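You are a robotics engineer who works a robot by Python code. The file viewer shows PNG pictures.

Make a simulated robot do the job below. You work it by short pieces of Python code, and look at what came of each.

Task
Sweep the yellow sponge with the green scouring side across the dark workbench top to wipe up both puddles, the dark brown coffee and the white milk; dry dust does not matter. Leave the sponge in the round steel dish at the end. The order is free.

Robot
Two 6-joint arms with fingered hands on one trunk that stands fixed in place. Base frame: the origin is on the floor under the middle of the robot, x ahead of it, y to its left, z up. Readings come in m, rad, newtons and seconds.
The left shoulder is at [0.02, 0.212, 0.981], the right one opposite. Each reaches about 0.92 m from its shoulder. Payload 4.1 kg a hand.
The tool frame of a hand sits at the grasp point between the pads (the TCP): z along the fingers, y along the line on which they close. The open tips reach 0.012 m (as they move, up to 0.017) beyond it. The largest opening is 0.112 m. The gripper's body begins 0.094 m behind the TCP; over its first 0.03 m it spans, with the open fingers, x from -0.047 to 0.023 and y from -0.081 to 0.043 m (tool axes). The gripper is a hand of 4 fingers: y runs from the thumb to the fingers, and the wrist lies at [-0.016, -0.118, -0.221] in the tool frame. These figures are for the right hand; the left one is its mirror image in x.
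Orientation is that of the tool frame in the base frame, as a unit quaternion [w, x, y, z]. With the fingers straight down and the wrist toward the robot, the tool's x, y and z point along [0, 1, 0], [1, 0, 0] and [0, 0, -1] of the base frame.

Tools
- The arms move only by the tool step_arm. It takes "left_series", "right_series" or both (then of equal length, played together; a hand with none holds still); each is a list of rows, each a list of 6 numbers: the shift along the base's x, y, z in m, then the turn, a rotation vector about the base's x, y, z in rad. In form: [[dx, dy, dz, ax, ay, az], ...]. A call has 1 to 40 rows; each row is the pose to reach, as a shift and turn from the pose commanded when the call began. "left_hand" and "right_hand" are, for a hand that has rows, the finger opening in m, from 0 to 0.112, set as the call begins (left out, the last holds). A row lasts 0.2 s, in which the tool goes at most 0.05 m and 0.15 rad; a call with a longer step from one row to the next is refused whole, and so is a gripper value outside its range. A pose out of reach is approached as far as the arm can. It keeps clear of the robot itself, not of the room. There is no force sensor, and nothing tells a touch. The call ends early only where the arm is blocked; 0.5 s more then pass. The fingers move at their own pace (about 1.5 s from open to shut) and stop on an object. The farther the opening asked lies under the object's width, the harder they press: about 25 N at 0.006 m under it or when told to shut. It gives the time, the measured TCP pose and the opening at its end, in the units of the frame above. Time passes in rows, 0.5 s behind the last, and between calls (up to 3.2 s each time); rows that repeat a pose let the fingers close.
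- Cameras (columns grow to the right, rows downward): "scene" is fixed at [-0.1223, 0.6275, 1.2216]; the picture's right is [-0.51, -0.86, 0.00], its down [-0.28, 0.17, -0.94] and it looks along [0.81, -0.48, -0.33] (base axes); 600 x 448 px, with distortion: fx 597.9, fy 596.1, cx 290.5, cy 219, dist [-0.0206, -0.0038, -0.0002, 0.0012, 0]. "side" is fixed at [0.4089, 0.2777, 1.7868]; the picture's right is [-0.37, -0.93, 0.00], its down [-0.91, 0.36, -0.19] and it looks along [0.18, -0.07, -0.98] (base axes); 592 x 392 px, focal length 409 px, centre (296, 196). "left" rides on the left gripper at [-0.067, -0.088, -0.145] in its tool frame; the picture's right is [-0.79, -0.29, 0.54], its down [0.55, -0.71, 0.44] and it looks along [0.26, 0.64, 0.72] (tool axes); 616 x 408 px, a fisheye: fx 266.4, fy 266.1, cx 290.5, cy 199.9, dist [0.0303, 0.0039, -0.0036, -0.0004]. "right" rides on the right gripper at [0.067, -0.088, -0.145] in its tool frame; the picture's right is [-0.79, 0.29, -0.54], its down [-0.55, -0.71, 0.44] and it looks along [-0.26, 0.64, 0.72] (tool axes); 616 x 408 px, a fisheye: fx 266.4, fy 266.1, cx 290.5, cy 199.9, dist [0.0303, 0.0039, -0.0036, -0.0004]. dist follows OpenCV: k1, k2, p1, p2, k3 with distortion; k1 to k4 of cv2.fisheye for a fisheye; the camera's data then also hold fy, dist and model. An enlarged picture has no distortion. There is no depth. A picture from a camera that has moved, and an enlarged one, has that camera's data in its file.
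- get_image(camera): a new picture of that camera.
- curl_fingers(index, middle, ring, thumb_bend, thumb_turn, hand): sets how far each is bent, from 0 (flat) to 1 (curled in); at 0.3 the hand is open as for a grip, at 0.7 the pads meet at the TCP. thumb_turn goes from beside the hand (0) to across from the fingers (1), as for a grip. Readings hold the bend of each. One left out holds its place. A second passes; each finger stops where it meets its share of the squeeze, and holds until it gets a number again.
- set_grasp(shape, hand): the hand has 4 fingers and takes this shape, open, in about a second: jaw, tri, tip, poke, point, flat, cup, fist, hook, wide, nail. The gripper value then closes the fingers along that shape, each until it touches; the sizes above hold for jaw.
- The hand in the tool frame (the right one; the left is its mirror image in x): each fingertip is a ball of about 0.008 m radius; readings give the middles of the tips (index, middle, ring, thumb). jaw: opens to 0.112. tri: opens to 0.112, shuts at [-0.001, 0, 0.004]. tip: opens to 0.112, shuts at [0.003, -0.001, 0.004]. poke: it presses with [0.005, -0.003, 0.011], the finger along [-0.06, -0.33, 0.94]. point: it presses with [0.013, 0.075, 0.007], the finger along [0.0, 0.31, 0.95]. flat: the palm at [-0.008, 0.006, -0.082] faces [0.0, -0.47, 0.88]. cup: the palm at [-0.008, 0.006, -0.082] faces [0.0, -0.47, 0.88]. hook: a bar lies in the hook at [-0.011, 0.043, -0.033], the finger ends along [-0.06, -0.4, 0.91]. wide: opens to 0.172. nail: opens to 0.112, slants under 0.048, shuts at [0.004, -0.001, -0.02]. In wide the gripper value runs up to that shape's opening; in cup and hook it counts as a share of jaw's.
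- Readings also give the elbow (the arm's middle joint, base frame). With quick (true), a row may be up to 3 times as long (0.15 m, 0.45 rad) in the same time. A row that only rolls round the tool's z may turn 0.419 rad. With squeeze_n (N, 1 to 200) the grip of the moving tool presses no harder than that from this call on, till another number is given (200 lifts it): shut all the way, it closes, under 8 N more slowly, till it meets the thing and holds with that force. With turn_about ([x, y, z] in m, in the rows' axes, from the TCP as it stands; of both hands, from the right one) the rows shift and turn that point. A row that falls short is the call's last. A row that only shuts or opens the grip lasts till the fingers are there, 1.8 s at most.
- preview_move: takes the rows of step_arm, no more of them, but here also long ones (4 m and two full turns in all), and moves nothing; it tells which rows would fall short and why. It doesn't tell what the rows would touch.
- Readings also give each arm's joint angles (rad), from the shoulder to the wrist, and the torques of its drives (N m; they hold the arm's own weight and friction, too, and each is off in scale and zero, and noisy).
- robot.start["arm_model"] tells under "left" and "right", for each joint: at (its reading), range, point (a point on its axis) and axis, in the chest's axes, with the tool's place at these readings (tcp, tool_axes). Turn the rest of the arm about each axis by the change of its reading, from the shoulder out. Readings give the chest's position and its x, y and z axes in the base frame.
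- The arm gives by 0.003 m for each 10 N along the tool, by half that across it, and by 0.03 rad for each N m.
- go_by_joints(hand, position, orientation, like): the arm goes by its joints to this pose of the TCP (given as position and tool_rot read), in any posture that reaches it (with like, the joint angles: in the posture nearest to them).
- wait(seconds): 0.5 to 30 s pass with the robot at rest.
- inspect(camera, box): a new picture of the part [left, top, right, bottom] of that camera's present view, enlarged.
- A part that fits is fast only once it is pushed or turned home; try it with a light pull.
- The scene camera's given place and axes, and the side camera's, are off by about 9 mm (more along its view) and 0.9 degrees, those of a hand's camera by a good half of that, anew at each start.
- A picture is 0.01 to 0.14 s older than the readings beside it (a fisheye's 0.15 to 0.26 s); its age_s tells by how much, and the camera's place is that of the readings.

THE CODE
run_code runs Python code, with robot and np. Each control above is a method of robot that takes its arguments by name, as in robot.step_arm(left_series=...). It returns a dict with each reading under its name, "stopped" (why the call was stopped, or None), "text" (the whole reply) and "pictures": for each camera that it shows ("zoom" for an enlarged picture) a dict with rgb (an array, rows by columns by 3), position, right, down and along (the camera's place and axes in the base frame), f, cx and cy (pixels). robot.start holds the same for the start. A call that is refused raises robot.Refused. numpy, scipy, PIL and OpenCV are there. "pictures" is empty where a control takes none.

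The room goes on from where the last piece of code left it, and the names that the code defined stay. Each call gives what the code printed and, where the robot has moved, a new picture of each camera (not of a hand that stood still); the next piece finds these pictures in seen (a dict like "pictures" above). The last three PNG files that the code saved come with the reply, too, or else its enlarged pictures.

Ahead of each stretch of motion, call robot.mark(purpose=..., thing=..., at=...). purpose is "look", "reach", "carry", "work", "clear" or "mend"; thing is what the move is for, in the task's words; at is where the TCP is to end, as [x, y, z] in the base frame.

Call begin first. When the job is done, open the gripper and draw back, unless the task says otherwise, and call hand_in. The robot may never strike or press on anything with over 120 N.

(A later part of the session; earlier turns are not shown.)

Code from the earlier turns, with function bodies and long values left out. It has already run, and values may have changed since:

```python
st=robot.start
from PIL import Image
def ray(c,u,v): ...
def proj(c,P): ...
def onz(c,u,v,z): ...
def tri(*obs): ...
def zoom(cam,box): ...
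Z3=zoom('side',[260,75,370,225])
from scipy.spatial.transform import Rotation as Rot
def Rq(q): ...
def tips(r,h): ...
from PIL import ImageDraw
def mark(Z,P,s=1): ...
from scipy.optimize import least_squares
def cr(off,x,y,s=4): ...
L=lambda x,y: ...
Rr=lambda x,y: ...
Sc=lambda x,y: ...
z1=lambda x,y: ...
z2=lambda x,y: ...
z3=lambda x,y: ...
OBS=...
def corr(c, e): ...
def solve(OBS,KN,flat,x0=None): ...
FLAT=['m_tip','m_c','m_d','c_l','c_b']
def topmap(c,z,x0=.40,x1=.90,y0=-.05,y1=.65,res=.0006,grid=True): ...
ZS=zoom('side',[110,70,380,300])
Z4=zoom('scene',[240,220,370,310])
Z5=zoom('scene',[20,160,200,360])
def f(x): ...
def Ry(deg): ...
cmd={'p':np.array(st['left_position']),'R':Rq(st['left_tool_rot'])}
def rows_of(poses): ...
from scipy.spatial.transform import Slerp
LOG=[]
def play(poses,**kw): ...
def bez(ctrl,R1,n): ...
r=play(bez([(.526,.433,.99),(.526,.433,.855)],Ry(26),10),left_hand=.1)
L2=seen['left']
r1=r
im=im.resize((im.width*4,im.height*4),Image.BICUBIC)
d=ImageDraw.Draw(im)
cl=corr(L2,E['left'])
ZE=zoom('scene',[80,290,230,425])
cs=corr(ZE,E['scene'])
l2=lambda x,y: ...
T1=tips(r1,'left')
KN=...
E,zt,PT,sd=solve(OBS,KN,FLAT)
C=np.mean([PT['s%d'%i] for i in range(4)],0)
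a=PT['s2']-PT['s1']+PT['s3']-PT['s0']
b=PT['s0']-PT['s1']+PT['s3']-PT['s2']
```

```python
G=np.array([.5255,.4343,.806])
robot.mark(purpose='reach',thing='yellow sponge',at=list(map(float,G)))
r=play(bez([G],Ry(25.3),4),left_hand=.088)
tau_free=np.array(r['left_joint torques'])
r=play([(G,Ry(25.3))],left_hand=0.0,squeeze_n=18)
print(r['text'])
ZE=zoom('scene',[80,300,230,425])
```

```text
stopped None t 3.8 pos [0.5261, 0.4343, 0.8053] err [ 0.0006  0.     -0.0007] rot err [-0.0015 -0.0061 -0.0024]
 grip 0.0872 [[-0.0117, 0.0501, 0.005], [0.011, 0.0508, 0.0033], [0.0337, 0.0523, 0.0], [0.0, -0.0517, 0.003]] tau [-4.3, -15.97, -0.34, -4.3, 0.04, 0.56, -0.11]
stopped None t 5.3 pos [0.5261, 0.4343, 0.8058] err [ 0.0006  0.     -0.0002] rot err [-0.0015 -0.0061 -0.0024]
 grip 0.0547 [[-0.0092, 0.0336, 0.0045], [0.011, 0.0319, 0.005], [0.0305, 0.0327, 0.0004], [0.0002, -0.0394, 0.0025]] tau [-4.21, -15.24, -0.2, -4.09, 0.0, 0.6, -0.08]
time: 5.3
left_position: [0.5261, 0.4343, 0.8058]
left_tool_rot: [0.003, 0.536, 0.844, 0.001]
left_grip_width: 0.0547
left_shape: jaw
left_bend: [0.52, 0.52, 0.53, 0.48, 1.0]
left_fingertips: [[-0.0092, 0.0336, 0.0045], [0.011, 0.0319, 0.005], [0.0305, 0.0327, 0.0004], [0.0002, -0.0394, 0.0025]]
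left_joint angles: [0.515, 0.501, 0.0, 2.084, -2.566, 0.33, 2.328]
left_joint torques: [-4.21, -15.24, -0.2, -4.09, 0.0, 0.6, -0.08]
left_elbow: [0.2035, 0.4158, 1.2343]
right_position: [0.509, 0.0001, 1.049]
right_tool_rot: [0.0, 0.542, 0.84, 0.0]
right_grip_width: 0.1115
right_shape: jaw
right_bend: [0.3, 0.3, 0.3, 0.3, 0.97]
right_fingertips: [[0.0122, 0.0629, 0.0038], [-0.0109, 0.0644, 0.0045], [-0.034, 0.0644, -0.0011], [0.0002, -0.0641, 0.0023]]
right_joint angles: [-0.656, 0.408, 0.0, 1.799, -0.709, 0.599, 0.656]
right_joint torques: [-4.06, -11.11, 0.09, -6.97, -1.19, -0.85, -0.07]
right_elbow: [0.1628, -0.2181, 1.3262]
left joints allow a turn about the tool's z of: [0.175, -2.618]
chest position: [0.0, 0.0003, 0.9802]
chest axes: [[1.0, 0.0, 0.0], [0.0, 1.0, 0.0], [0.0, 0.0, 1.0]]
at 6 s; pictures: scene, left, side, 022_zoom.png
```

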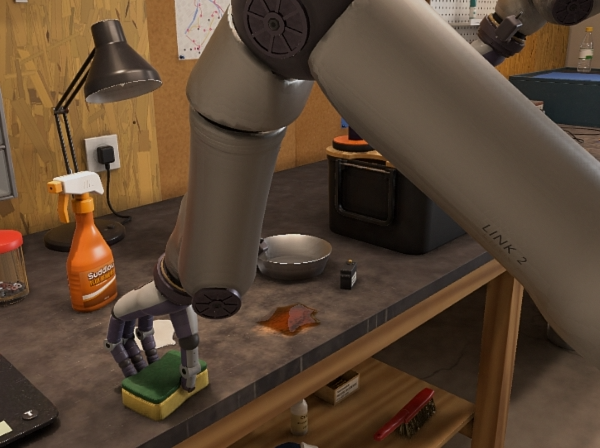

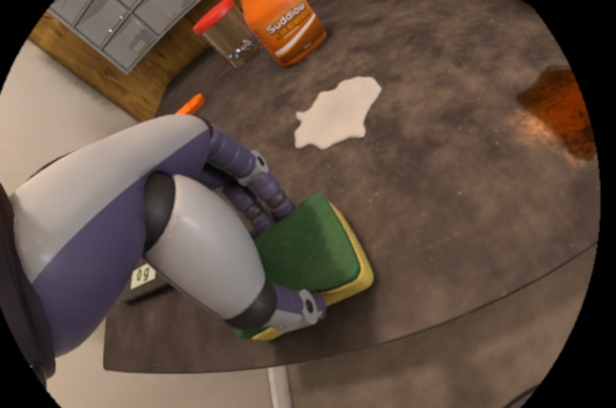

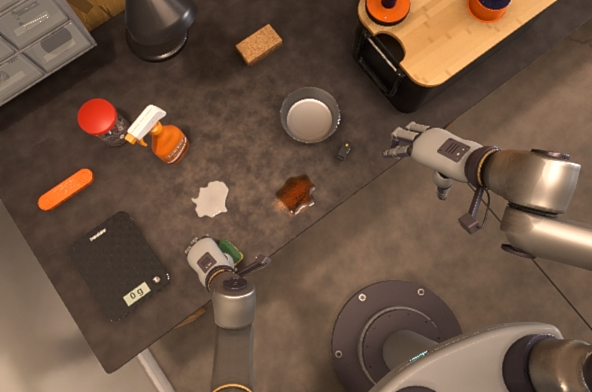

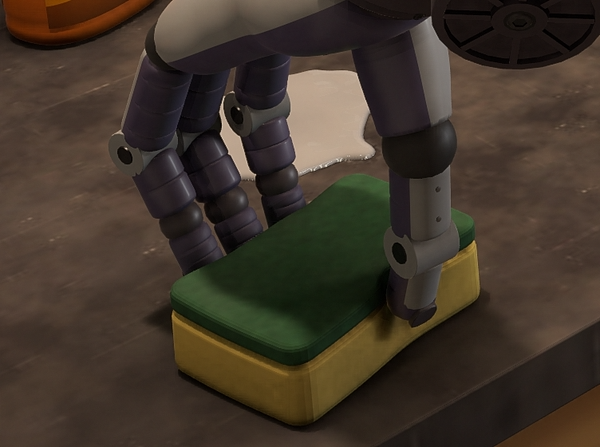

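```python
AM=st['arm_model']['left'];CH=np.array(st['chest position']);ACT=[0,1,3,4,5,6]
def fk(q,jac=False):
    R=np.eye(3);t=np.zeros(3);ax=[];pt=[]
    for i in ACT:
        a=np.array(AM['axis'][i]);p=np.array(AM['point'][i]);ax.append(R@a);pt.append(R@p+t)
        Ri=Rot.from_rotvec(a/np.linalg.norm(a)*(q[i]-AM['at'][i])).as_matrix()
        t=R@(p-Ri@p)+t;R=R@Ri
    P=R@np.array(AM['tcp'])+t;Rt=Rot.from_matrix(R@np.array(AM['tool_axes']).T)
    if jac: return np.array([np.r_[np.cross(a,P-p),a] for a,p in zip(ax,pt)]).T
    return P+CH,Rt
def ik(p,R,q0):
    q=np.array(q0,float)
    for _ in range(60):
        P,Rt=fk(q);e=np.r_[p-P,(R*Rt.inv()).as_rotvec()]
        if np.linalg.norm(e)<1e-6:break
        J=fk(q,True);dq=np.linalg.solve(J.T@J+1e-5*np.eye(6),J.T@e);q[ACT]+=dq*min(1,.2/np.abs(dq).max())
    return q
q0=np.array(r['left_joint angles']);print(fk(q0)[0])
for yaw in (25,15,5,-5):
    q=q0;print('yaw',yaw)
    for p in [(.58,.44),(.64,.5),(.71,.44),(.71,.33),(.6,.33),(.63,.27),(.57,.27),(.57,.15),(.66,.15),(.77,.1)]:
        q=ik(np.r_[p,.803],Ry(yaw),q);print('  ',p,q[ACT].round(2))
c5=corr(Z5,E['scene']);cS=corr(ZS,E['side'])
print('bottle base',[onz(c5,*p,zt) for p in[(207,335),(232,343),(270,331),(306,306)]])
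zz=zoom('side',[120,95,200,175])
print('nozzle',onz(c5,158,62,.97))
```

```text
[0.5256 0.4354 0.8058]
yaw 25
   (0.58, 0.44) [ 0.44  0.6   1.91 -2.26  0.3   2.07]
   (0.64, 0.5) [ 0.41  0.75  1.57 -1.57  0.25  1.37]
   (0.71, 0.44) [ 0.24  0.91  1.29 -1.2   0.41  1.09]
   (0.71, 0.33) [ 0.1   0.9   1.48 -1.5   0.47  1.54]
   (0.6, 0.33) [ 0.2   0.65  1.99 -2.12  0.48  2.14]
   (0.63, 0.27) [ 0.06  0.74  1.9  -1.94  0.54  2.07]
   (0.57, 0.27) [ 0.09  0.63  2.13 -2.16  0.59  2.3 ]
   (0.57, 0.15) [-0.19  0.74  2.12 -1.94  0.71  2.35]
   (0.66, 0.15) [-0.19  0.89  1.74 -1.67  0.65  2.  ]
   (0.77, 0.1) [-0.28  1.29  0.85 -1.07  0.82  1.31]
yaw 15
   (0.58, 0.44) [ 0.5   0.6   1.86 -2.48  0.15  2.09]
   (0.64, 0.5) [ 0.4   0.76  1.52 -1.1   0.18  0.78]
   (0.71, 0.44) [ 0.25  0.92  1.23 -0.88  0.35  0.64]
   (0.71, 0.33) [ 0.13  0.88  1.49 -1.46  0.35  1.34]
   (0.6, 0.33) [ 0.26  0.64  1.97 -2.29  0.35  2.1 ]
   (0.63, 0.27) [ 0.11  0.72  1.9  -2.09  0.42  2.02]
   (0.57, 0.27) [ 0.16  0.62  2.12 -2.35  0.47  2.26]
   (0.57, 0.15) [-0.13  0.71  2.13 -2.12  0.61  2.31]
   (0.66, 0.15) [-0.14  0.87  1.77 -1.8   0.54  1.94]
   (0.77, 0.1) [-0.26  1.24  0.96 -1.07  0.68  1.18]
yaw 5
   (0.58, 0.44) [ 0.57  0.62  1.73 -2.92 -0.06  2.34]
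   (0.64, 0.5) [ 0.59  0.8   1.28 -2.94 -0.33  2.36]
   (0.71, 0.44) [ 0.45  0.97  0.93 -3.21 -0.49  2.71]
   (0.71, 0.33) [ 0.28  0.92  1.1  -3.53 -0.41  3.13]
   (0.6, 0.33) [ 0.31  0.67  1.6  -3.9  -0.18  3.5 ]
   (0.63, 0.27) [ 0.17  0.75  1.5  -4.05 -0.28  3.74]
   (0.57, 0.27) [ 0.14  0.64  1.72 -4.43 -0.25  4.15]
   (0.57, 0.15) [-0.14  0.73  1.71 -4.59 -0.42  4.54]
   (0.66, 0.15) [-0.07  0.89  1.34 -4.15 -0.44  4.01]
   (0.77, 0.1) [-0.1   1.28  0.55 -3.73 -0.75  3.53]
yaw -5
   (0.58, 0.44) [ 0.45  0.61  1.85 -1.43 -0.06  0.8 ]
   (0.64, 0.5) [ 0.61  0.82  1.24 -2.76 -0.44  2.03]
   (0.71, 0.44) [ 0.47  0.99  0.89 -3.01 -0.57  2.38]
   (0.71, 0.33) [ 0.31  0.93  1.13 -3.22 -0.39  2.68]
   (0.6, 0.33) [ 0.39  0.66  1.79 -2.9  -0.    2.32]
   (0.63, 0.27) [ 0.22  0.71  1.83 -2.37  0.13  1.92]
   (0.57, 0.27) [ 0.28  0.61  1.99 -2.85  0.16  2.34]
   (0.57, 0.15) [ 0.    0.69  2.09 -2.48  0.37  2.23]
   (0.66, 0.15) [-0.04  0.84  1.77 -1.99  0.28  1.76]
   (0.77, 0.1) [-0.22  1.2   0.95 -0.79  0.51  0.62]
bottle base [array([0.8116, 0.4914, 0.783 ]), array([0.7889, 0.4785, 0.783 ]), array([0.7936, 0.4505, 0.783 ]), array([0.8216, 0.4168, 0.783 ])]
nozzle [0.8914 0.4872 0.97  ]
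at 8 s; pictures: 024_zoom.png
```

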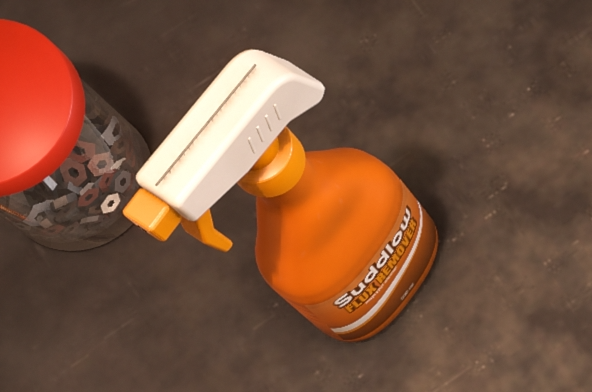

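```python
YAW=25.3;U=np.array([np.cos(np.radians(YAW)),np.sin(np.radians(YAW)),0]);V=np.array([-U[1],U[0],0])
OFF=-.003*U+.008*V   # sponge middle from the TCP
def uv(u,v,z): return u*U+v*V-OFF+np.array([0,0,z])
def path(pts,step=.02,rad=.02,R=None):
    P=[cmd['p']]+[np.array(p,float) for p in pts];D=[P[0]]
    for i in range(1,len(P)-1):
        a,b,c=P[i-1:i+2];ra=min(rad,np.linalg.norm(a-b)/2);rc=min(rad,np.linalg.norm(c-b)/2)
        A=b+(a-b)/np.linalg.norm(a-b)*ra;Cc=b+(c-b)/np.linalg.norm(c-b)*rc
        D+=[(1-t)**2*A+2*t*(1-t)*b+t*t*Cc for t in np.linspace(0,1,9)]
    D=np.array(D+[P[-1]]);s=np.r_[0,np.cumsum(np.linalg.norm(np.diff(D,axis=0),axis=1))]
    n=int(np.ceil(s[-1]/step))+1;w=np.ones(n);w[0]=w[-1]=.5;k=np.cumsum(w)/w.sum()*s[-1]
    R=R or cmd['R'];sl=Slerp([0,1],Rot.concatenate([cmd['R'],R]))
    return [(np.array([np.interp(x,s,D[:,j]) for j in range(3)]),sl(min(1,x/s[-1]))) for x in k]
print((cmd['p']+OFF)@U,(cmd['p']+OFF)@V)
ZW=.803
ps=path([uv(.70,.176,ZW),uv(.803,.176,ZW),uv(.803,-.015,ZW)])
pv=robot.preview_move(left_series=rows_of(ps));print(len(ps),pv['text'])
if 'every row is in reach' in pv['text']:
    robot.mark(purpose='work',thing='white milk',at=list(map(float,ps[-1][0])))
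    r=play(ps);print(r['left_joint angles'])
```

```text
0.6576968999157967 0.17606649410770644
18 every row is in reach
left fingertips at the last pose, as now bent (base frame): [[0.739, 0.318, 0.8], [0.733, 0.334, 0.799], [0.729, 0.352, 0.802], [0.706, 0.308, 0.8]]
stopped None t 11.9 pos [0.7381, 0.3255, 0.8065] err [-0.0004  0.0018  0.0035] rot err [ 0.0017 -0.0011 -0.0041]
 grip 0.0038 [[-0.0065, -0.0027, 0.0027], [0.0104, -0.0007, 0.0041], [0.0287, 0.0029, 0.0004], [-0.0001, -0.0341, 0.0033]] tau [-8.42, -15.93, -0.13, -4.51, -0.4, -1.02, 0.1]
[0.065, 0.981, 0.0, 1.288, -1.29, 0.52, 1.321]
at 12 s; pictures: scene, left, side
```

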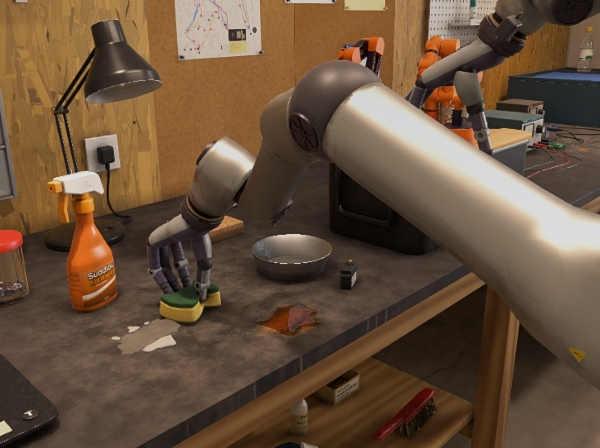

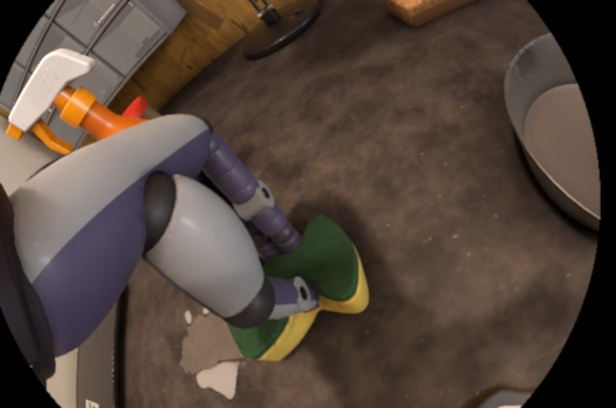

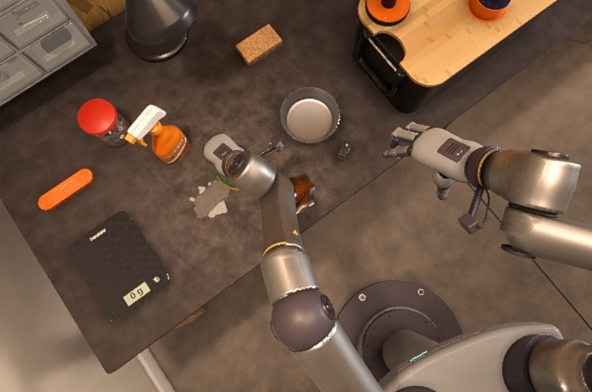

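```python
print(r['text'])
Za=zoom('scene',[100,265,240,370]);Zb=zoom('side',[170,150,260,240])
im=Image.fromarray(seen['left']['rgb']).crop((160,170,400,408)); im=im.resize((im.width*4,im.height*4),Image.BICUBIC);im.save('l.png')
Image.fromarray(Za['rgb']).resize((1200,894),Image.BICUBIC).save('za.png')
topmap(corr(Zb,E['side']),zt,.57,.8,.27,.53,.0003).save('map.png')
```

```text
time: 11.9
left_position: [0.7381, 0.3255, 0.8065]
left_tool_rot: [0.0, 0.537, 0.844, 0.001]
left_grip_width: 0.0038
left_shape: jaw
left_bend: [0.72, 0.73, 0.71, 0.58, 1.0]
left_fingertips: [[-0.0065, -0.0027, 0.0027], [0.0104, -0.0007, 0.0041], [0.0287, 0.0029, 0.0004], [-0.0001, -0.0341, 0.0033]]
left_joint angles: [0.065, 0.981, 0.0, 1.288, -1.29, 0.52, 1.321]
left_joint torques: [-8.42, -15.93, -0.13, -4.51, -0.4, -1.02, 0.1]
left_elbow: [0.3495, 0.2943, 1.1404]
right_position: [0.5089, 0.0001, 1.0491]
right_tool_rot: [0.0, 0.542, 0.84, 0.0]
right_grip_width: 0.1115
right_shape: jaw
right_bend: [0.3, 0.3, 0.3, 0.3, 0.97]
right_fingertips: [[0.0122, 0.0629, 0.0038], [-0.0109, 0.0644, 0.0045], [-0.034, 0.0644, -0.0011], [0.0002, -0.0641, 0.0023]]
right_joint angles: [-0.656, 0.408, 0.0, 1.799, -0.71, 0.599, 0.656]
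right_joint torques: [-4.17, -11.32, 0.47, -7.23, -1.11, -0.97, -0.09]
right_elbow: [0.1628, -0.2181, 1.3262]
left joints allow a turn about the tool's z of: [0.175, -0.698]
chest position: [-0.0002, 0.0003, 0.9802]
chest axes: [[1.0, 0.0001, 0.0002], [-0.0001, 1.0, 0.0], [-0.0002, 0.0, 1.0]]
at 12 s; pictures: l.png, za.png, map.png
```

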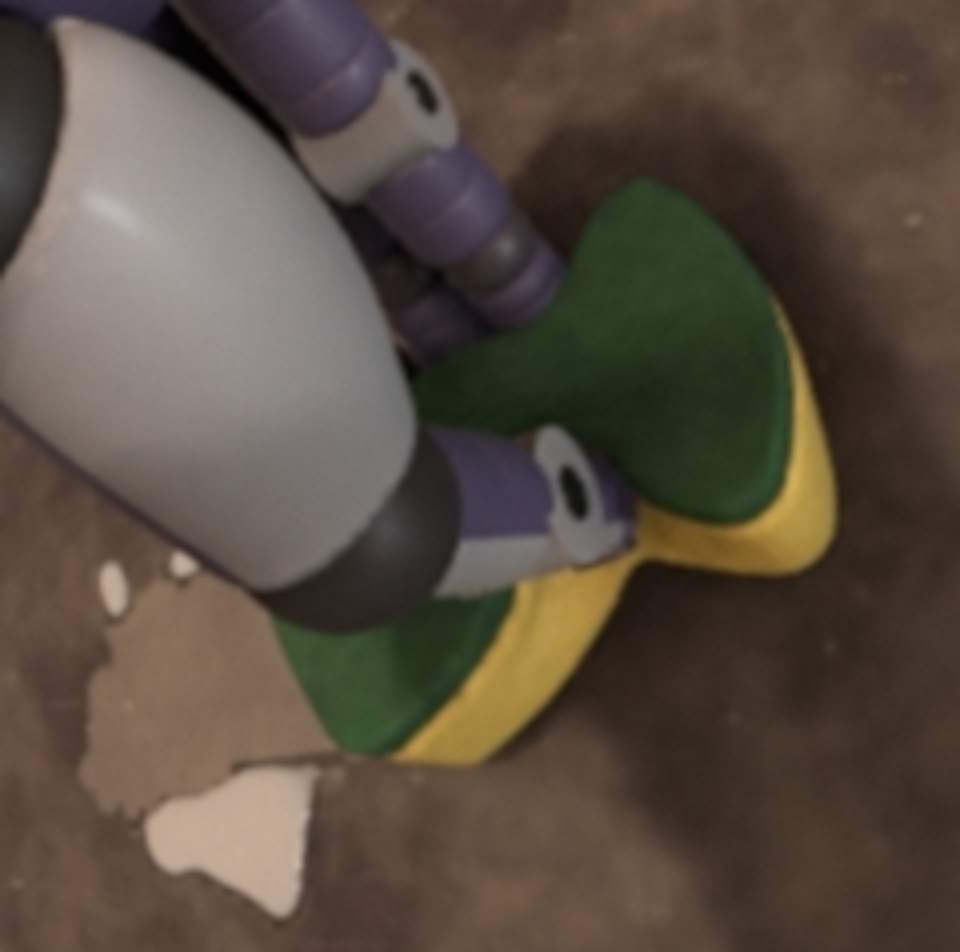

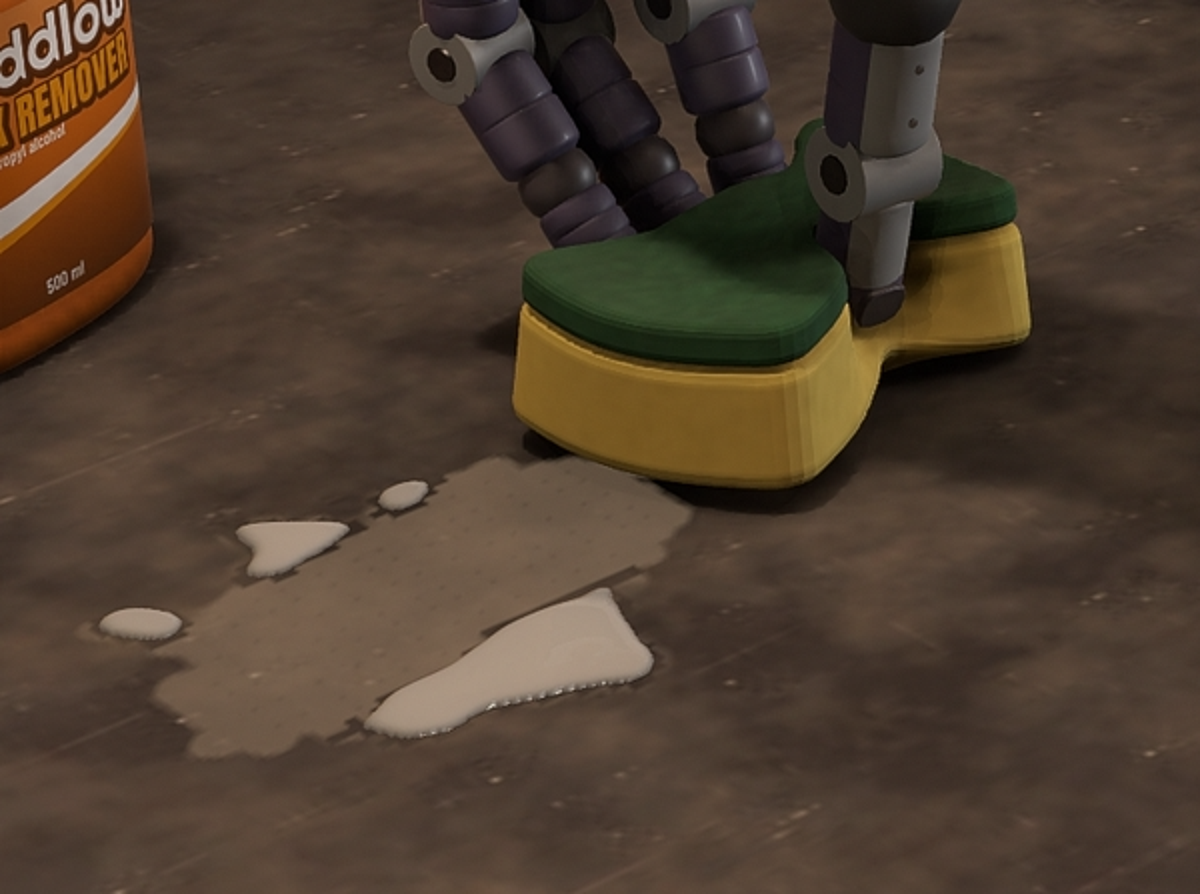

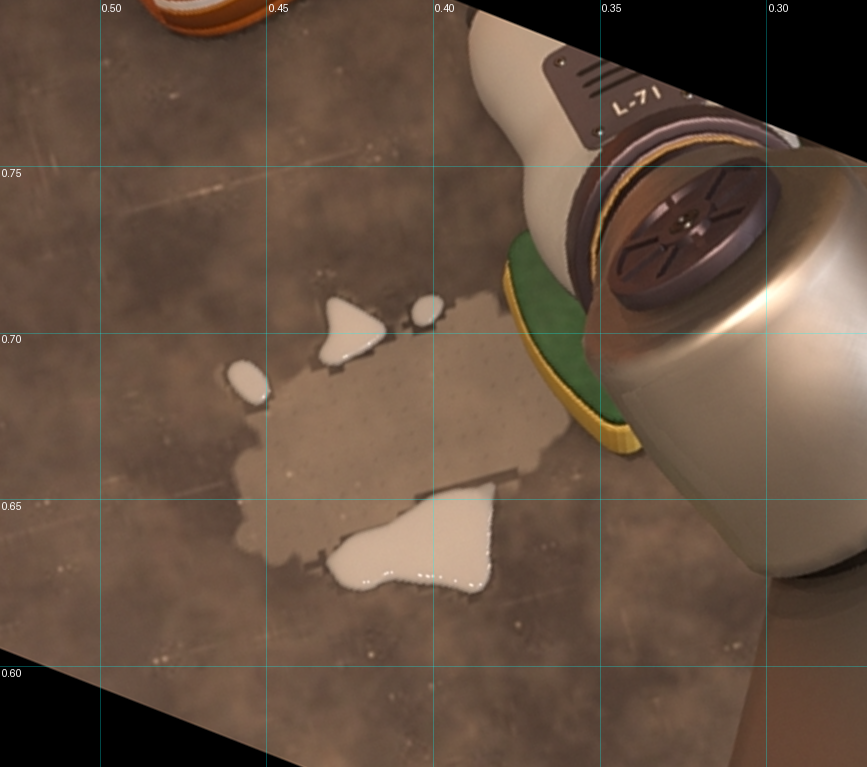

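```python
OFF=-.002*U+.008*V
ZW=.8035
ps=path([uv(.800,-.005,ZW),uv(.800,.18,ZW)],step=.018)
robot.mark(purpose='work',thing='white milk',at=list(map(float,ps[-1][0])))
r=play(ps,left_hand=.036);print(r['left_joint angles'],r['left_bend'])
def look(box=(90,265,240,385)):
    Za=zoom('scene',list(box));Image.fromarray(Za['rgb']).resize((1200,894),Image.BICUBIC).save('za.png')
    im=Image.fromarray(robot.get_image(camera='left')['pictures']['left']['rgb']).crop((160,130,560,408)); im=im.resize((im.width*3,im.height*3),Image.BICUBIC);im.save('l.png')
look()
```

```text
stopped None t 14.8 pos [0.6514, 0.498, 0.8054] err [-0.0002 -0.0002  0.0019] rot err [-0.0011 -0.0017 -0.0024]
 grip 0.038 [[-0.0088, 0.0303, 0.0052], [0.0098, 0.0281, 0.0038], [0.0308, 0.0251, 0.0007], [-0.0017, -0.0285, 0.0034]] tau [-4.6, -17.87, -0.13, -5.51, -0.35, 0.37, -0.18]
[0.391, 0.775, 0.0, 1.518, -1.449, 0.272, 1.265] [0.54, 0.55, 0.58, 0.58, 1.0]
at 15 s; pictures: scene, left, side, za.png, l.png
```

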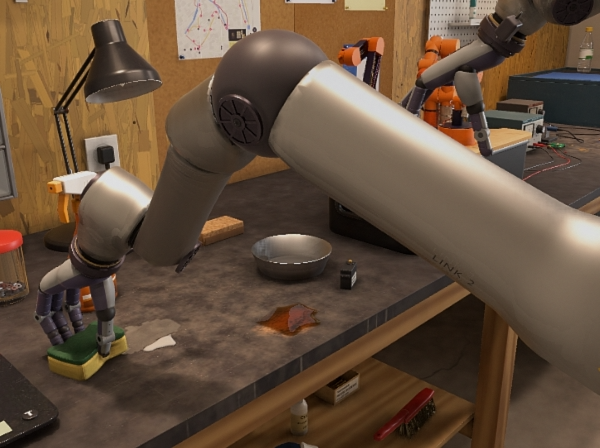

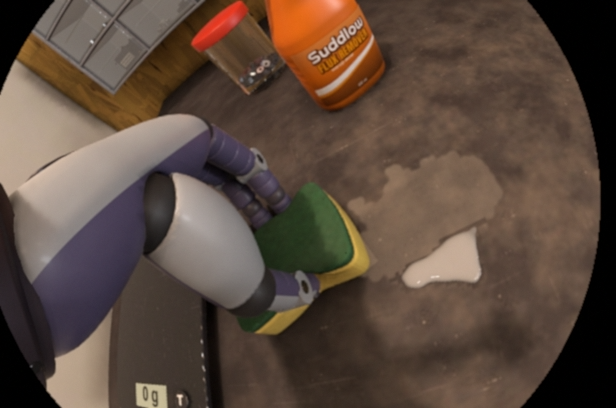

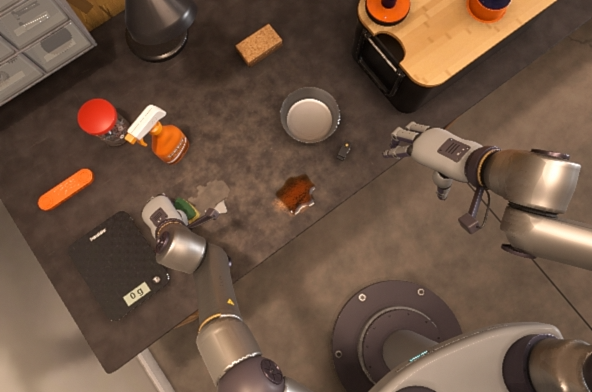

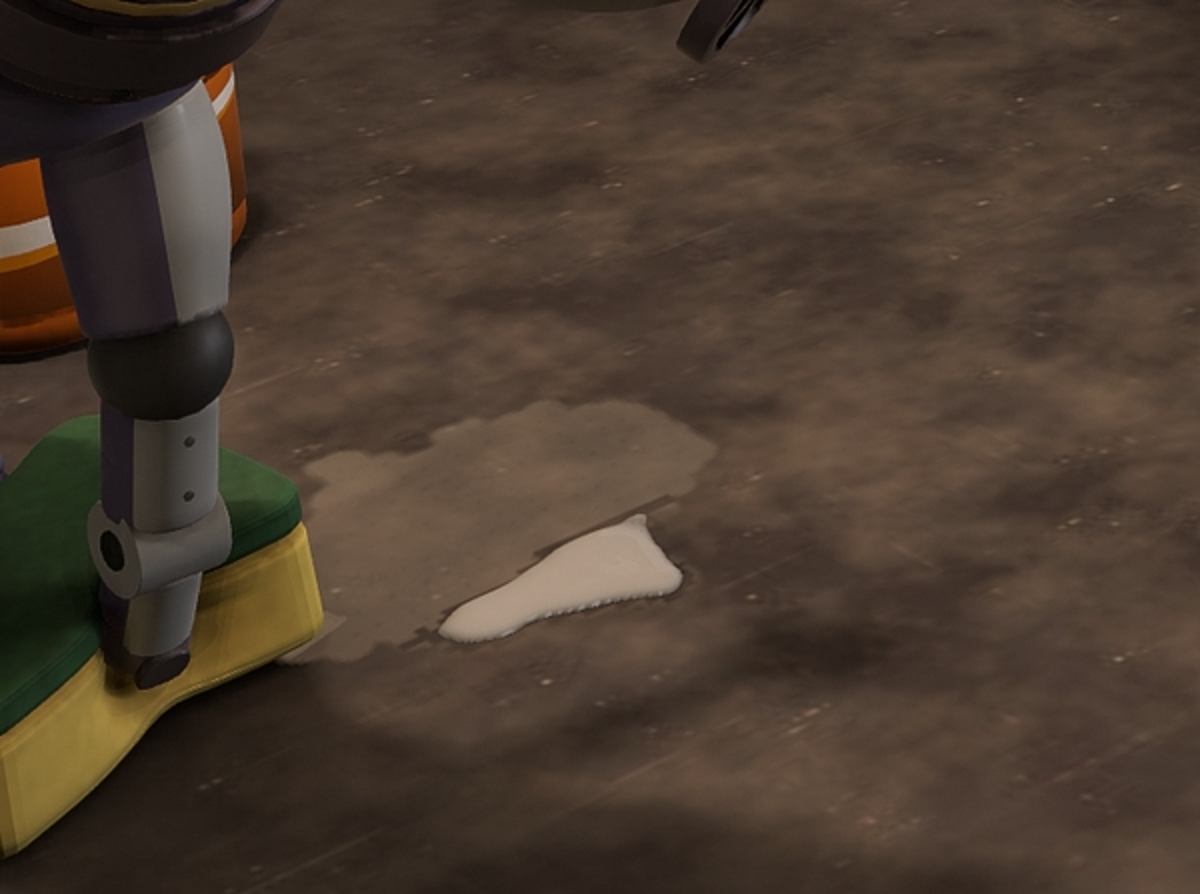

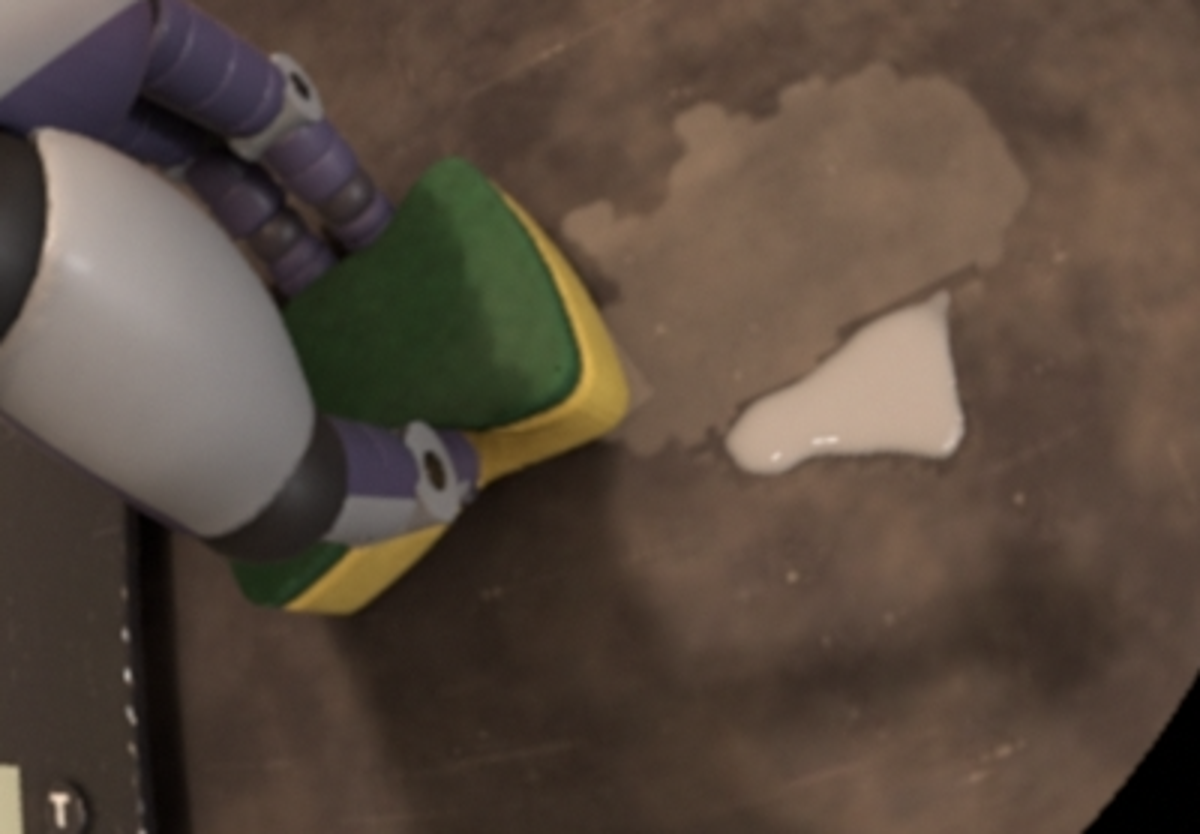

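```python
OFF=-.001*U+.008*V
ZW=.8025
ps=path([uv(.750,.175,ZW),uv(.750,.005,ZW),uv(.765,.005,ZW),uv(.765,.17,ZW),uv(.80,.17,ZW),uv(.80,-.025,ZW)],step=.018)
print(len(ps))
for i in range(0,len(ps),40):
    pass
if len(ps)>40: ps=path([uv(.750,.175,ZW),uv(.750,.005,ZW),uv(.765,.005,ZW),uv(.765,.17,ZW),uv(.80,.17,ZW),uv(.80,-.025,ZW)],step=.02)
robot.mark(purpose='work',thing='white milk',at=list(map(float,ps[-1][0])))
r=play(ps);print(r['left_joint angles'],r['left_bend'])
look()
```

```text
35
stopped None t 22.3 pos [0.7379, 0.3157, 0.8042] err [-0.0004  0.0032  0.0017] rot err [ 0.      0.     -0.0024]
 grip 0.0354 [[-0.0083, 0.0259, 0.0047], [0.0108, 0.0259, 0.0043], [0.0308, 0.0251, 0.0007], [-0.0001, -0.0218, 0.0027]] tau [-7.61, -17.93, 0.04, -5.34, -0.69, -0.76, 0.04]
[0.056, 0.981, 0.0, 1.309, -1.326, 0.524, 1.374] [0.57, 0.57, 0.58, 0.6, 1.0]
at 22 s; pictures: scene, left, side, za.png, l.png
```

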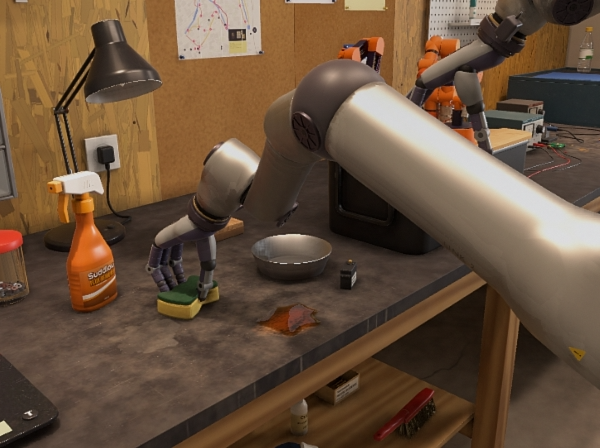

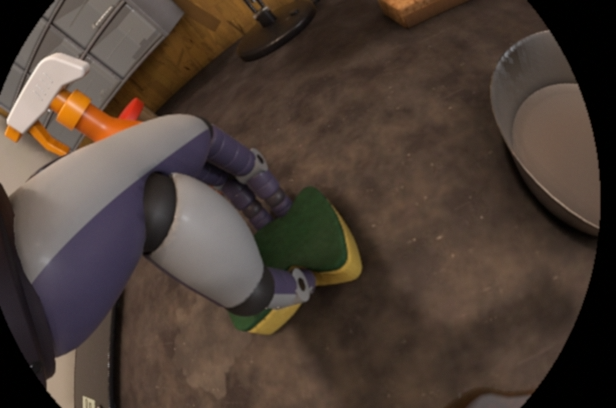

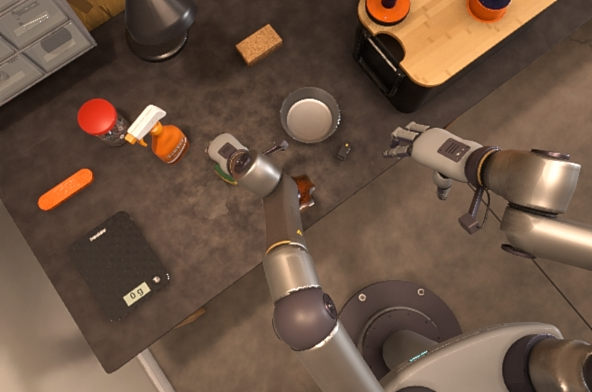

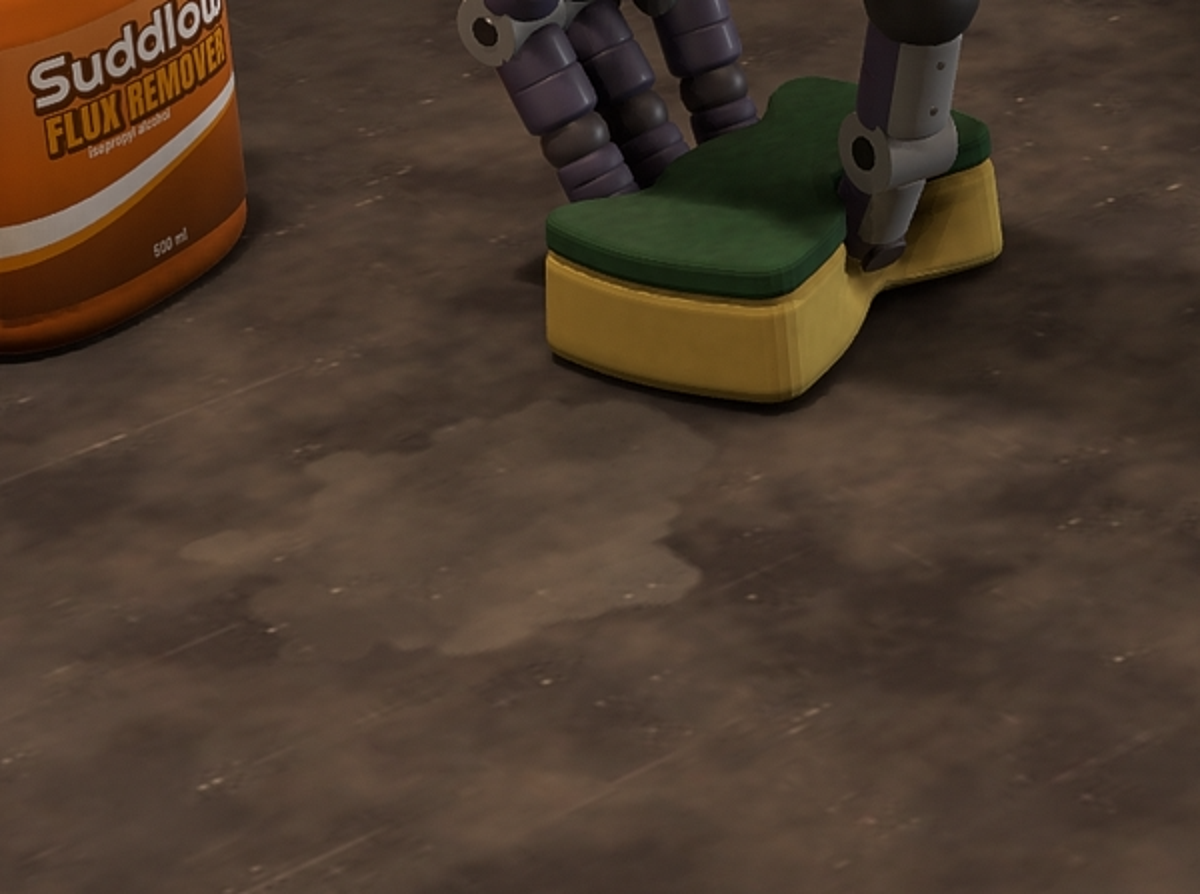

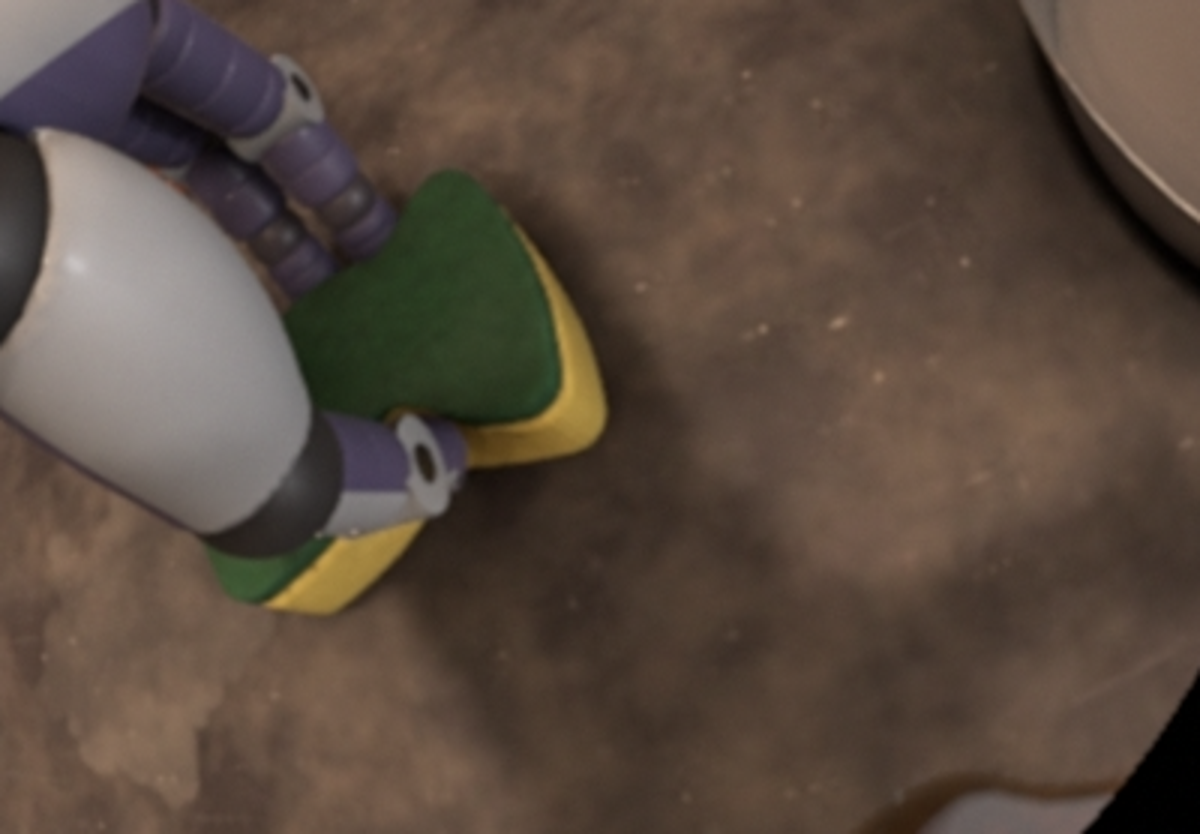

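```python
box=[90,265,240,385]
ra=robot.inspect(camera='scene',box=box);A=ra['pictures']['zoom']['rgb'];print(ra.get('time'))
w=robot.wait(seconds=2.5)
rb=robot.inspect(camera='scene',box=box);B=rb['pictures']['zoom']['rgb'];print(w['time'])
def boost(I): return np.clip((I.astype(float)-35)*3,0,255).astype(np.uint8)
Image.fromarray(np.vstack([boost(A[170:370,50:450]),boost(B[170:370,50:450])])).resize((1000,1000),Image.BICUBIC).save('cmp.png')
for n,(x,y) in {'near':(300,288),'mid':(230,265),'out':(390,310),'out2':(100,330)}.items(): print(n,A[y-5:y+5,x-10:x+10].mean((0,1)),B[y-5:y+5,x-10:x+10].mean((0,1)))
```

```text
None
24.9
near [102.93  83.68  66.82] [97.165 78.81  63.05 ]
mid [87.015 69.755 56.12 ] [84.22  67.335 54.68 ]
out [69.105 54.275 44.96 ] [68.985 54.11  44.945]
out2 [72.3   55.965 46.495] [72.485 55.975 46.415]
at 25 s; pictures: scene, side, cmp.png
```

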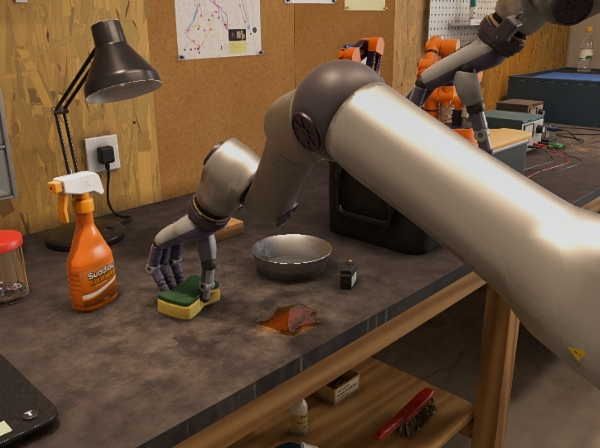

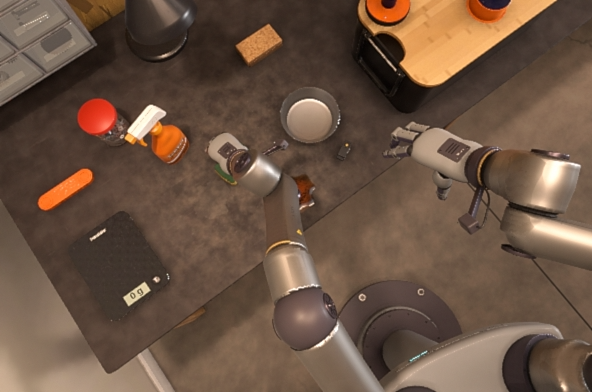

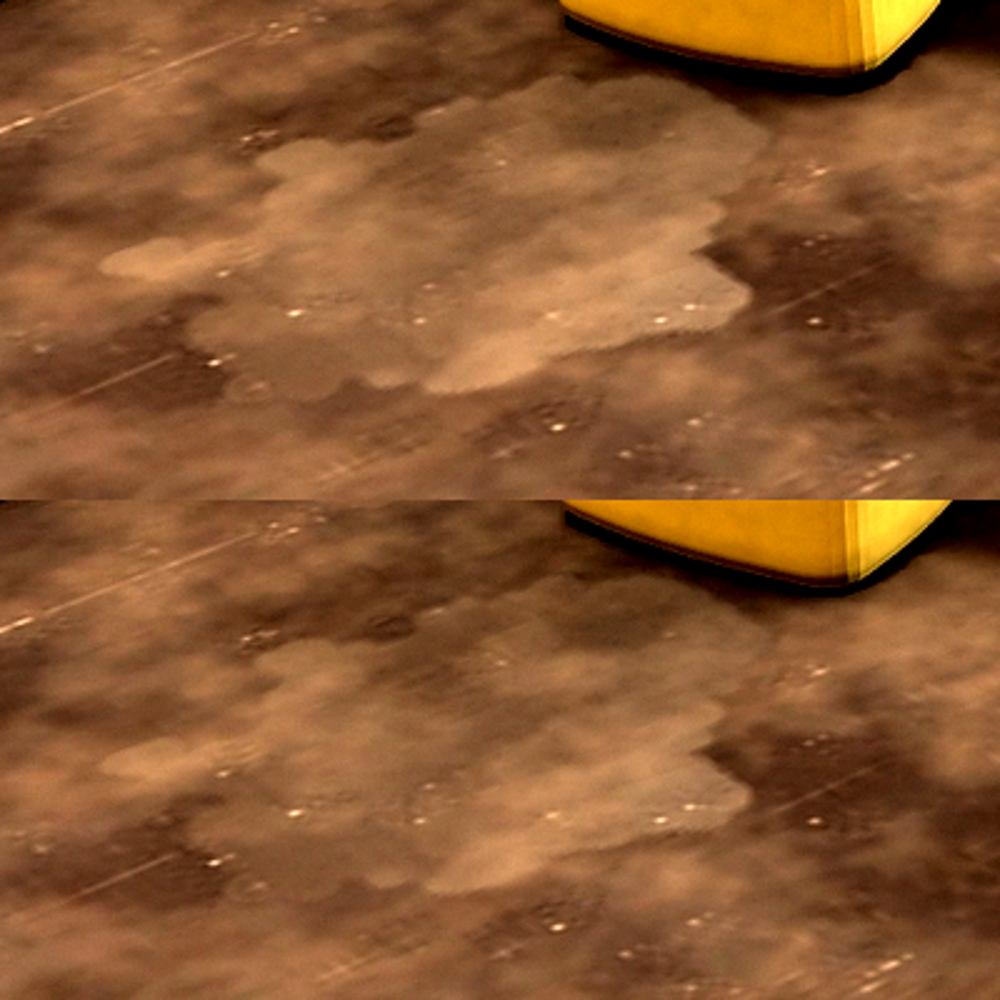

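```python
c3=corr(Z3,E['side']);c4=corr(Z4,E['scene'])
s=least_squares(f,[.77,.1,.82,.07]);DISH=s.x;print('dish',DISH)
COF=np.array([onz(c3,*p,zt) for p in[(194,313),(222,272),(240,265),(274,259),(297,293),(289,314),(294,335),(264,345),(243,365),(233,358)]])
SER=np.array([onz(c3,*p,zt+.02) for p in[(352,216),(368,225),(360,195)]]);print(SER)
def jpts(q):
    R=np.eye(3);t=np.zeros(3);pt=[]
    for i in ACT:
        a=np.array(AM['axis'][i]);p=np.array(AM['point'][i]);pt.append(R@p+t+CH)
        Ri=Rot.from_rotvec(a/np.linalg.norm(a)*(q[i]-AM['at'][i])).as_matrix();t=R@(p-Ri@p)+t;R=R@Ri
    return np.array(pt)
RP=np.array(st['right_position'])+Rq(st['right_tool_rot']).apply(np.array([[.012,.063,.004],[0,-.064,.002],[.02,.06,-.04],[.02,.03,-.08],[.025,-.03,-.1],[.025,-.08,-.14],[.067,-.088,-.145],[.09,-.1,-.16]]))
def clear(p,R,q):
    q=ik(p,R,q);J=jpts(q);cam=p+R.apply([-.067,-.088,-.145])
    seg=lambda a,b:np.array([a+(b-a)*t for t in np.linspace(0,1,12)])
    arm=np.vstack([seg(J[2],J[3]),seg(J[3],J[4]),seg(J[4],J[5]),seg(J[5],p+R.apply([0,-.05,-.12]))])
    dm=lambda A:np.min(np.linalg.norm(np.atleast_2d(A)[:,None]-RP[None],axis=2))
    return q,dm(arm),dm(cam)
qn=np.array(r['left_joint angles'])
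for yaw in (25,15,8):
    u_=np.array([np.cos(np.radians(yaw)),np.sin(np.radians(yaw)),0]);v_=np.array([-u_[1],u_[0],0])
    print('yaw',yaw,'coffee u',(COF@u_).min(),(COF@u_).max(),'v',(COF@v_).min(),(COF@v_).max(),'servo',(SER@u_),(SER@v_),'dish',DISH[:3]@u_,DISH[:3]@v_)
    q=qn
    for p in [(.65,.31,.803),(.56,.28,.803),(.585,.16,.803),(.64,.16,.803),(.65,.16,.87),(.71,.13,.875),(.772,.095,.875),(.772,.095,.81),(.772,.095,.90),(.72,.18,.95)]:
        q,a,b=clear(np.array(p),Ry(yaw),q);print('  ',p,q[ACT].round(2),'arm axis %.3f cam %.3f'%(a,b))
```

```text
dish [0.7708 0.104  0.8246 0.0742]
[[0.6481 0.0814 0.803 ]
 [0.6343 0.0707 0.803 ]
 [0.6647 0.0663 0.803 ]]
yaw 25 coffee u 0.5849183684864726 0.6777315476526538 v -0.12184356798554555 -0.024358427660710485 servo [0.6218 0.6047 0.6304] [-0.2001 -0.204  -0.2208] dish 0.742585873774099 -0.23147288931694748
   (0.65, 0.31, 0.803) [ 0.12  0.76  1.8  -1.88  0.48  1.94] arm axis 0.240 cam 0.204
   (0.56, 0.28, 0.803) [ 0.12  0.61  2.17 -2.21  0.58  2.32] arm axis 0.239 cam 0.182
   (0.585, 0.16, 0.803) [-0.17  0.75  2.06 -1.92  0.69  2.3 ] arm axis 0.128 cam 0.104
   (0.64, 0.16, 0.803) [-0.17  0.85  1.84 -1.76  0.65  2.09] arm axis 0.097 cam 0.104
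   (0.65, 0.16, 0.87) [-0.24  0.77  1.74 -1.47  0.68  1.81] arm axis 0.084 cam 0.054
   (0.71, 0.13, 0.875) [-0.29  0.95  1.36 -1.22  0.76  1.53] arm axis 0.064 cam 0.100
   (0.772, 0.095, 0.875) [-0.34  1.31  0.57 -0.9   1.01  1.07] arm axis 0.034 cam 0.166
   (0.772, 0.095, 0.81) [-0.29  1.31  0.79 -1.04  0.85  1.27] arm axis 0.043 cam 0.187
   (0.772, 0.095, 0.9) [-0.36  1.4   0.28 -0.82  1.15  0.91] arm axis 0.032 cam 0.164
   (0.72, 0.18, 0.95) [-0.3   1.55 -0.4  -0.71  1.5   0.49] arm axis 0.093 cam 0.120
yaw 15 coffee u 0.590020628363278 0.6809467982392525 v -0.007096207457068705 0.08652991306648093 servo [0.6471 0.6309 0.6592] [-0.0891 -0.0959 -0.108 ] dish 0.7714991711792646 -0.0990076122693891
   (0.65, 0.31, 0.803) [ 0.17  0.74  1.8  -1.99  0.35  1.86] arm axis 0.261 cam 0.210
   (0.56, 0.28, 0.803) [ 0.19  0.6   2.15 -2.4   0.46  2.29] arm axis 0.258 cam 0.196
   (0.585, 0.16, 0.803) [-0.1   0.73  2.08 -2.1   0.59  2.25] arm axis 0.144 cam 0.112
   (0.64, 0.16, 0.803) [-0.11  0.82  1.86 -1.9   0.54  2.04] arm axis 0.117 cam 0.104
   (0.65, 0.16, 0.87) [-0.2   0.74  1.78 -1.55  0.55  1.71] arm axis 0.105 cam 0.051
   (0.71, 0.13, 0.875) [-0.26  0.91  1.42 -1.23  0.63  1.39] arm axis 0.081 cam 0.085
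   (0.772, 0.095, 0.875) [-0.31  1.22  0.76 -0.88  0.85  0.96] arm axis 0.055 cam 0.148
   (0.772, 0.095, 0.81) [-0.27  1.25  0.91 -1.04  0.71  1.14] arm axis 0.062 cam 0.171
   (0.772, 0.095, 0.9) [-0.33  1.23  0.64 -0.82  0.93  0.87] arm axis 0.060 cam 0.146
   (0.72, 0.18, 0.95) [-0.25  0.84  1.22 -0.95  0.74  1.01] arm axis 0.153 cam 0.109
yaw 8 coffee u 0.5816218343066712 0.6708672620380843 v 0.07099773789855597 0.1668352201794897 servo [0.6531 0.6379 0.6674] [-0.0096 -0.0183 -0.0269] dish 0.7778145260478305 -0.004247527111945849
   (0.65, 0.31, 0.803) [ 0.2   0.74  1.78 -2.05  0.25  1.79] arm axis 0.275 cam 0.218
   (0.56, 0.28, 0.803) [ 0.24  0.59  2.12 -2.54  0.37  2.28] arm axis 0.270 cam 0.207
   (0.585, 0.16, 0.803) [-0.06  0.71  2.08 -2.22  0.51  2.22] arm axis 0.154 cam 0.120
   (0.64, 0.16, 0.803) [-0.08  0.81  1.87 -1.99  0.45  1.99] arm axis 0.131 cam 0.107
   (0.65, 0.16, 0.87) [-0.17  0.72  1.79 -1.58  0.46  1.62] arm axis 0.119 cam 0.055
   (0.71, 0.13, 0.875) [-0.24  0.89  1.43 -1.21  0.54  1.25] arm axis 0.094 cam 0.076
   (0.772, 0.095, 0.875) [-0.3   1.19  0.8  -0.82  0.77  0.82] arm axis 0.067 cam 0.137
   (0.772, 0.095, 0.81) [-0.25  1.22  0.94 -0.99  0.63  1.  ] arm axis 0.074 cam 0.162
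   (0.772, 0.095, 0.9) [-0.31  1.19  0.7  -0.76  0.85  0.74] arm axis 0.073 cam 0.134
   (0.72, 0.18, 0.95) [-0.23  0.83  1.22 -0.87  0.68  0.84] arm axis 0.161 cam 0.105
at 25 s; pictures: none, as the robot has not moved
```

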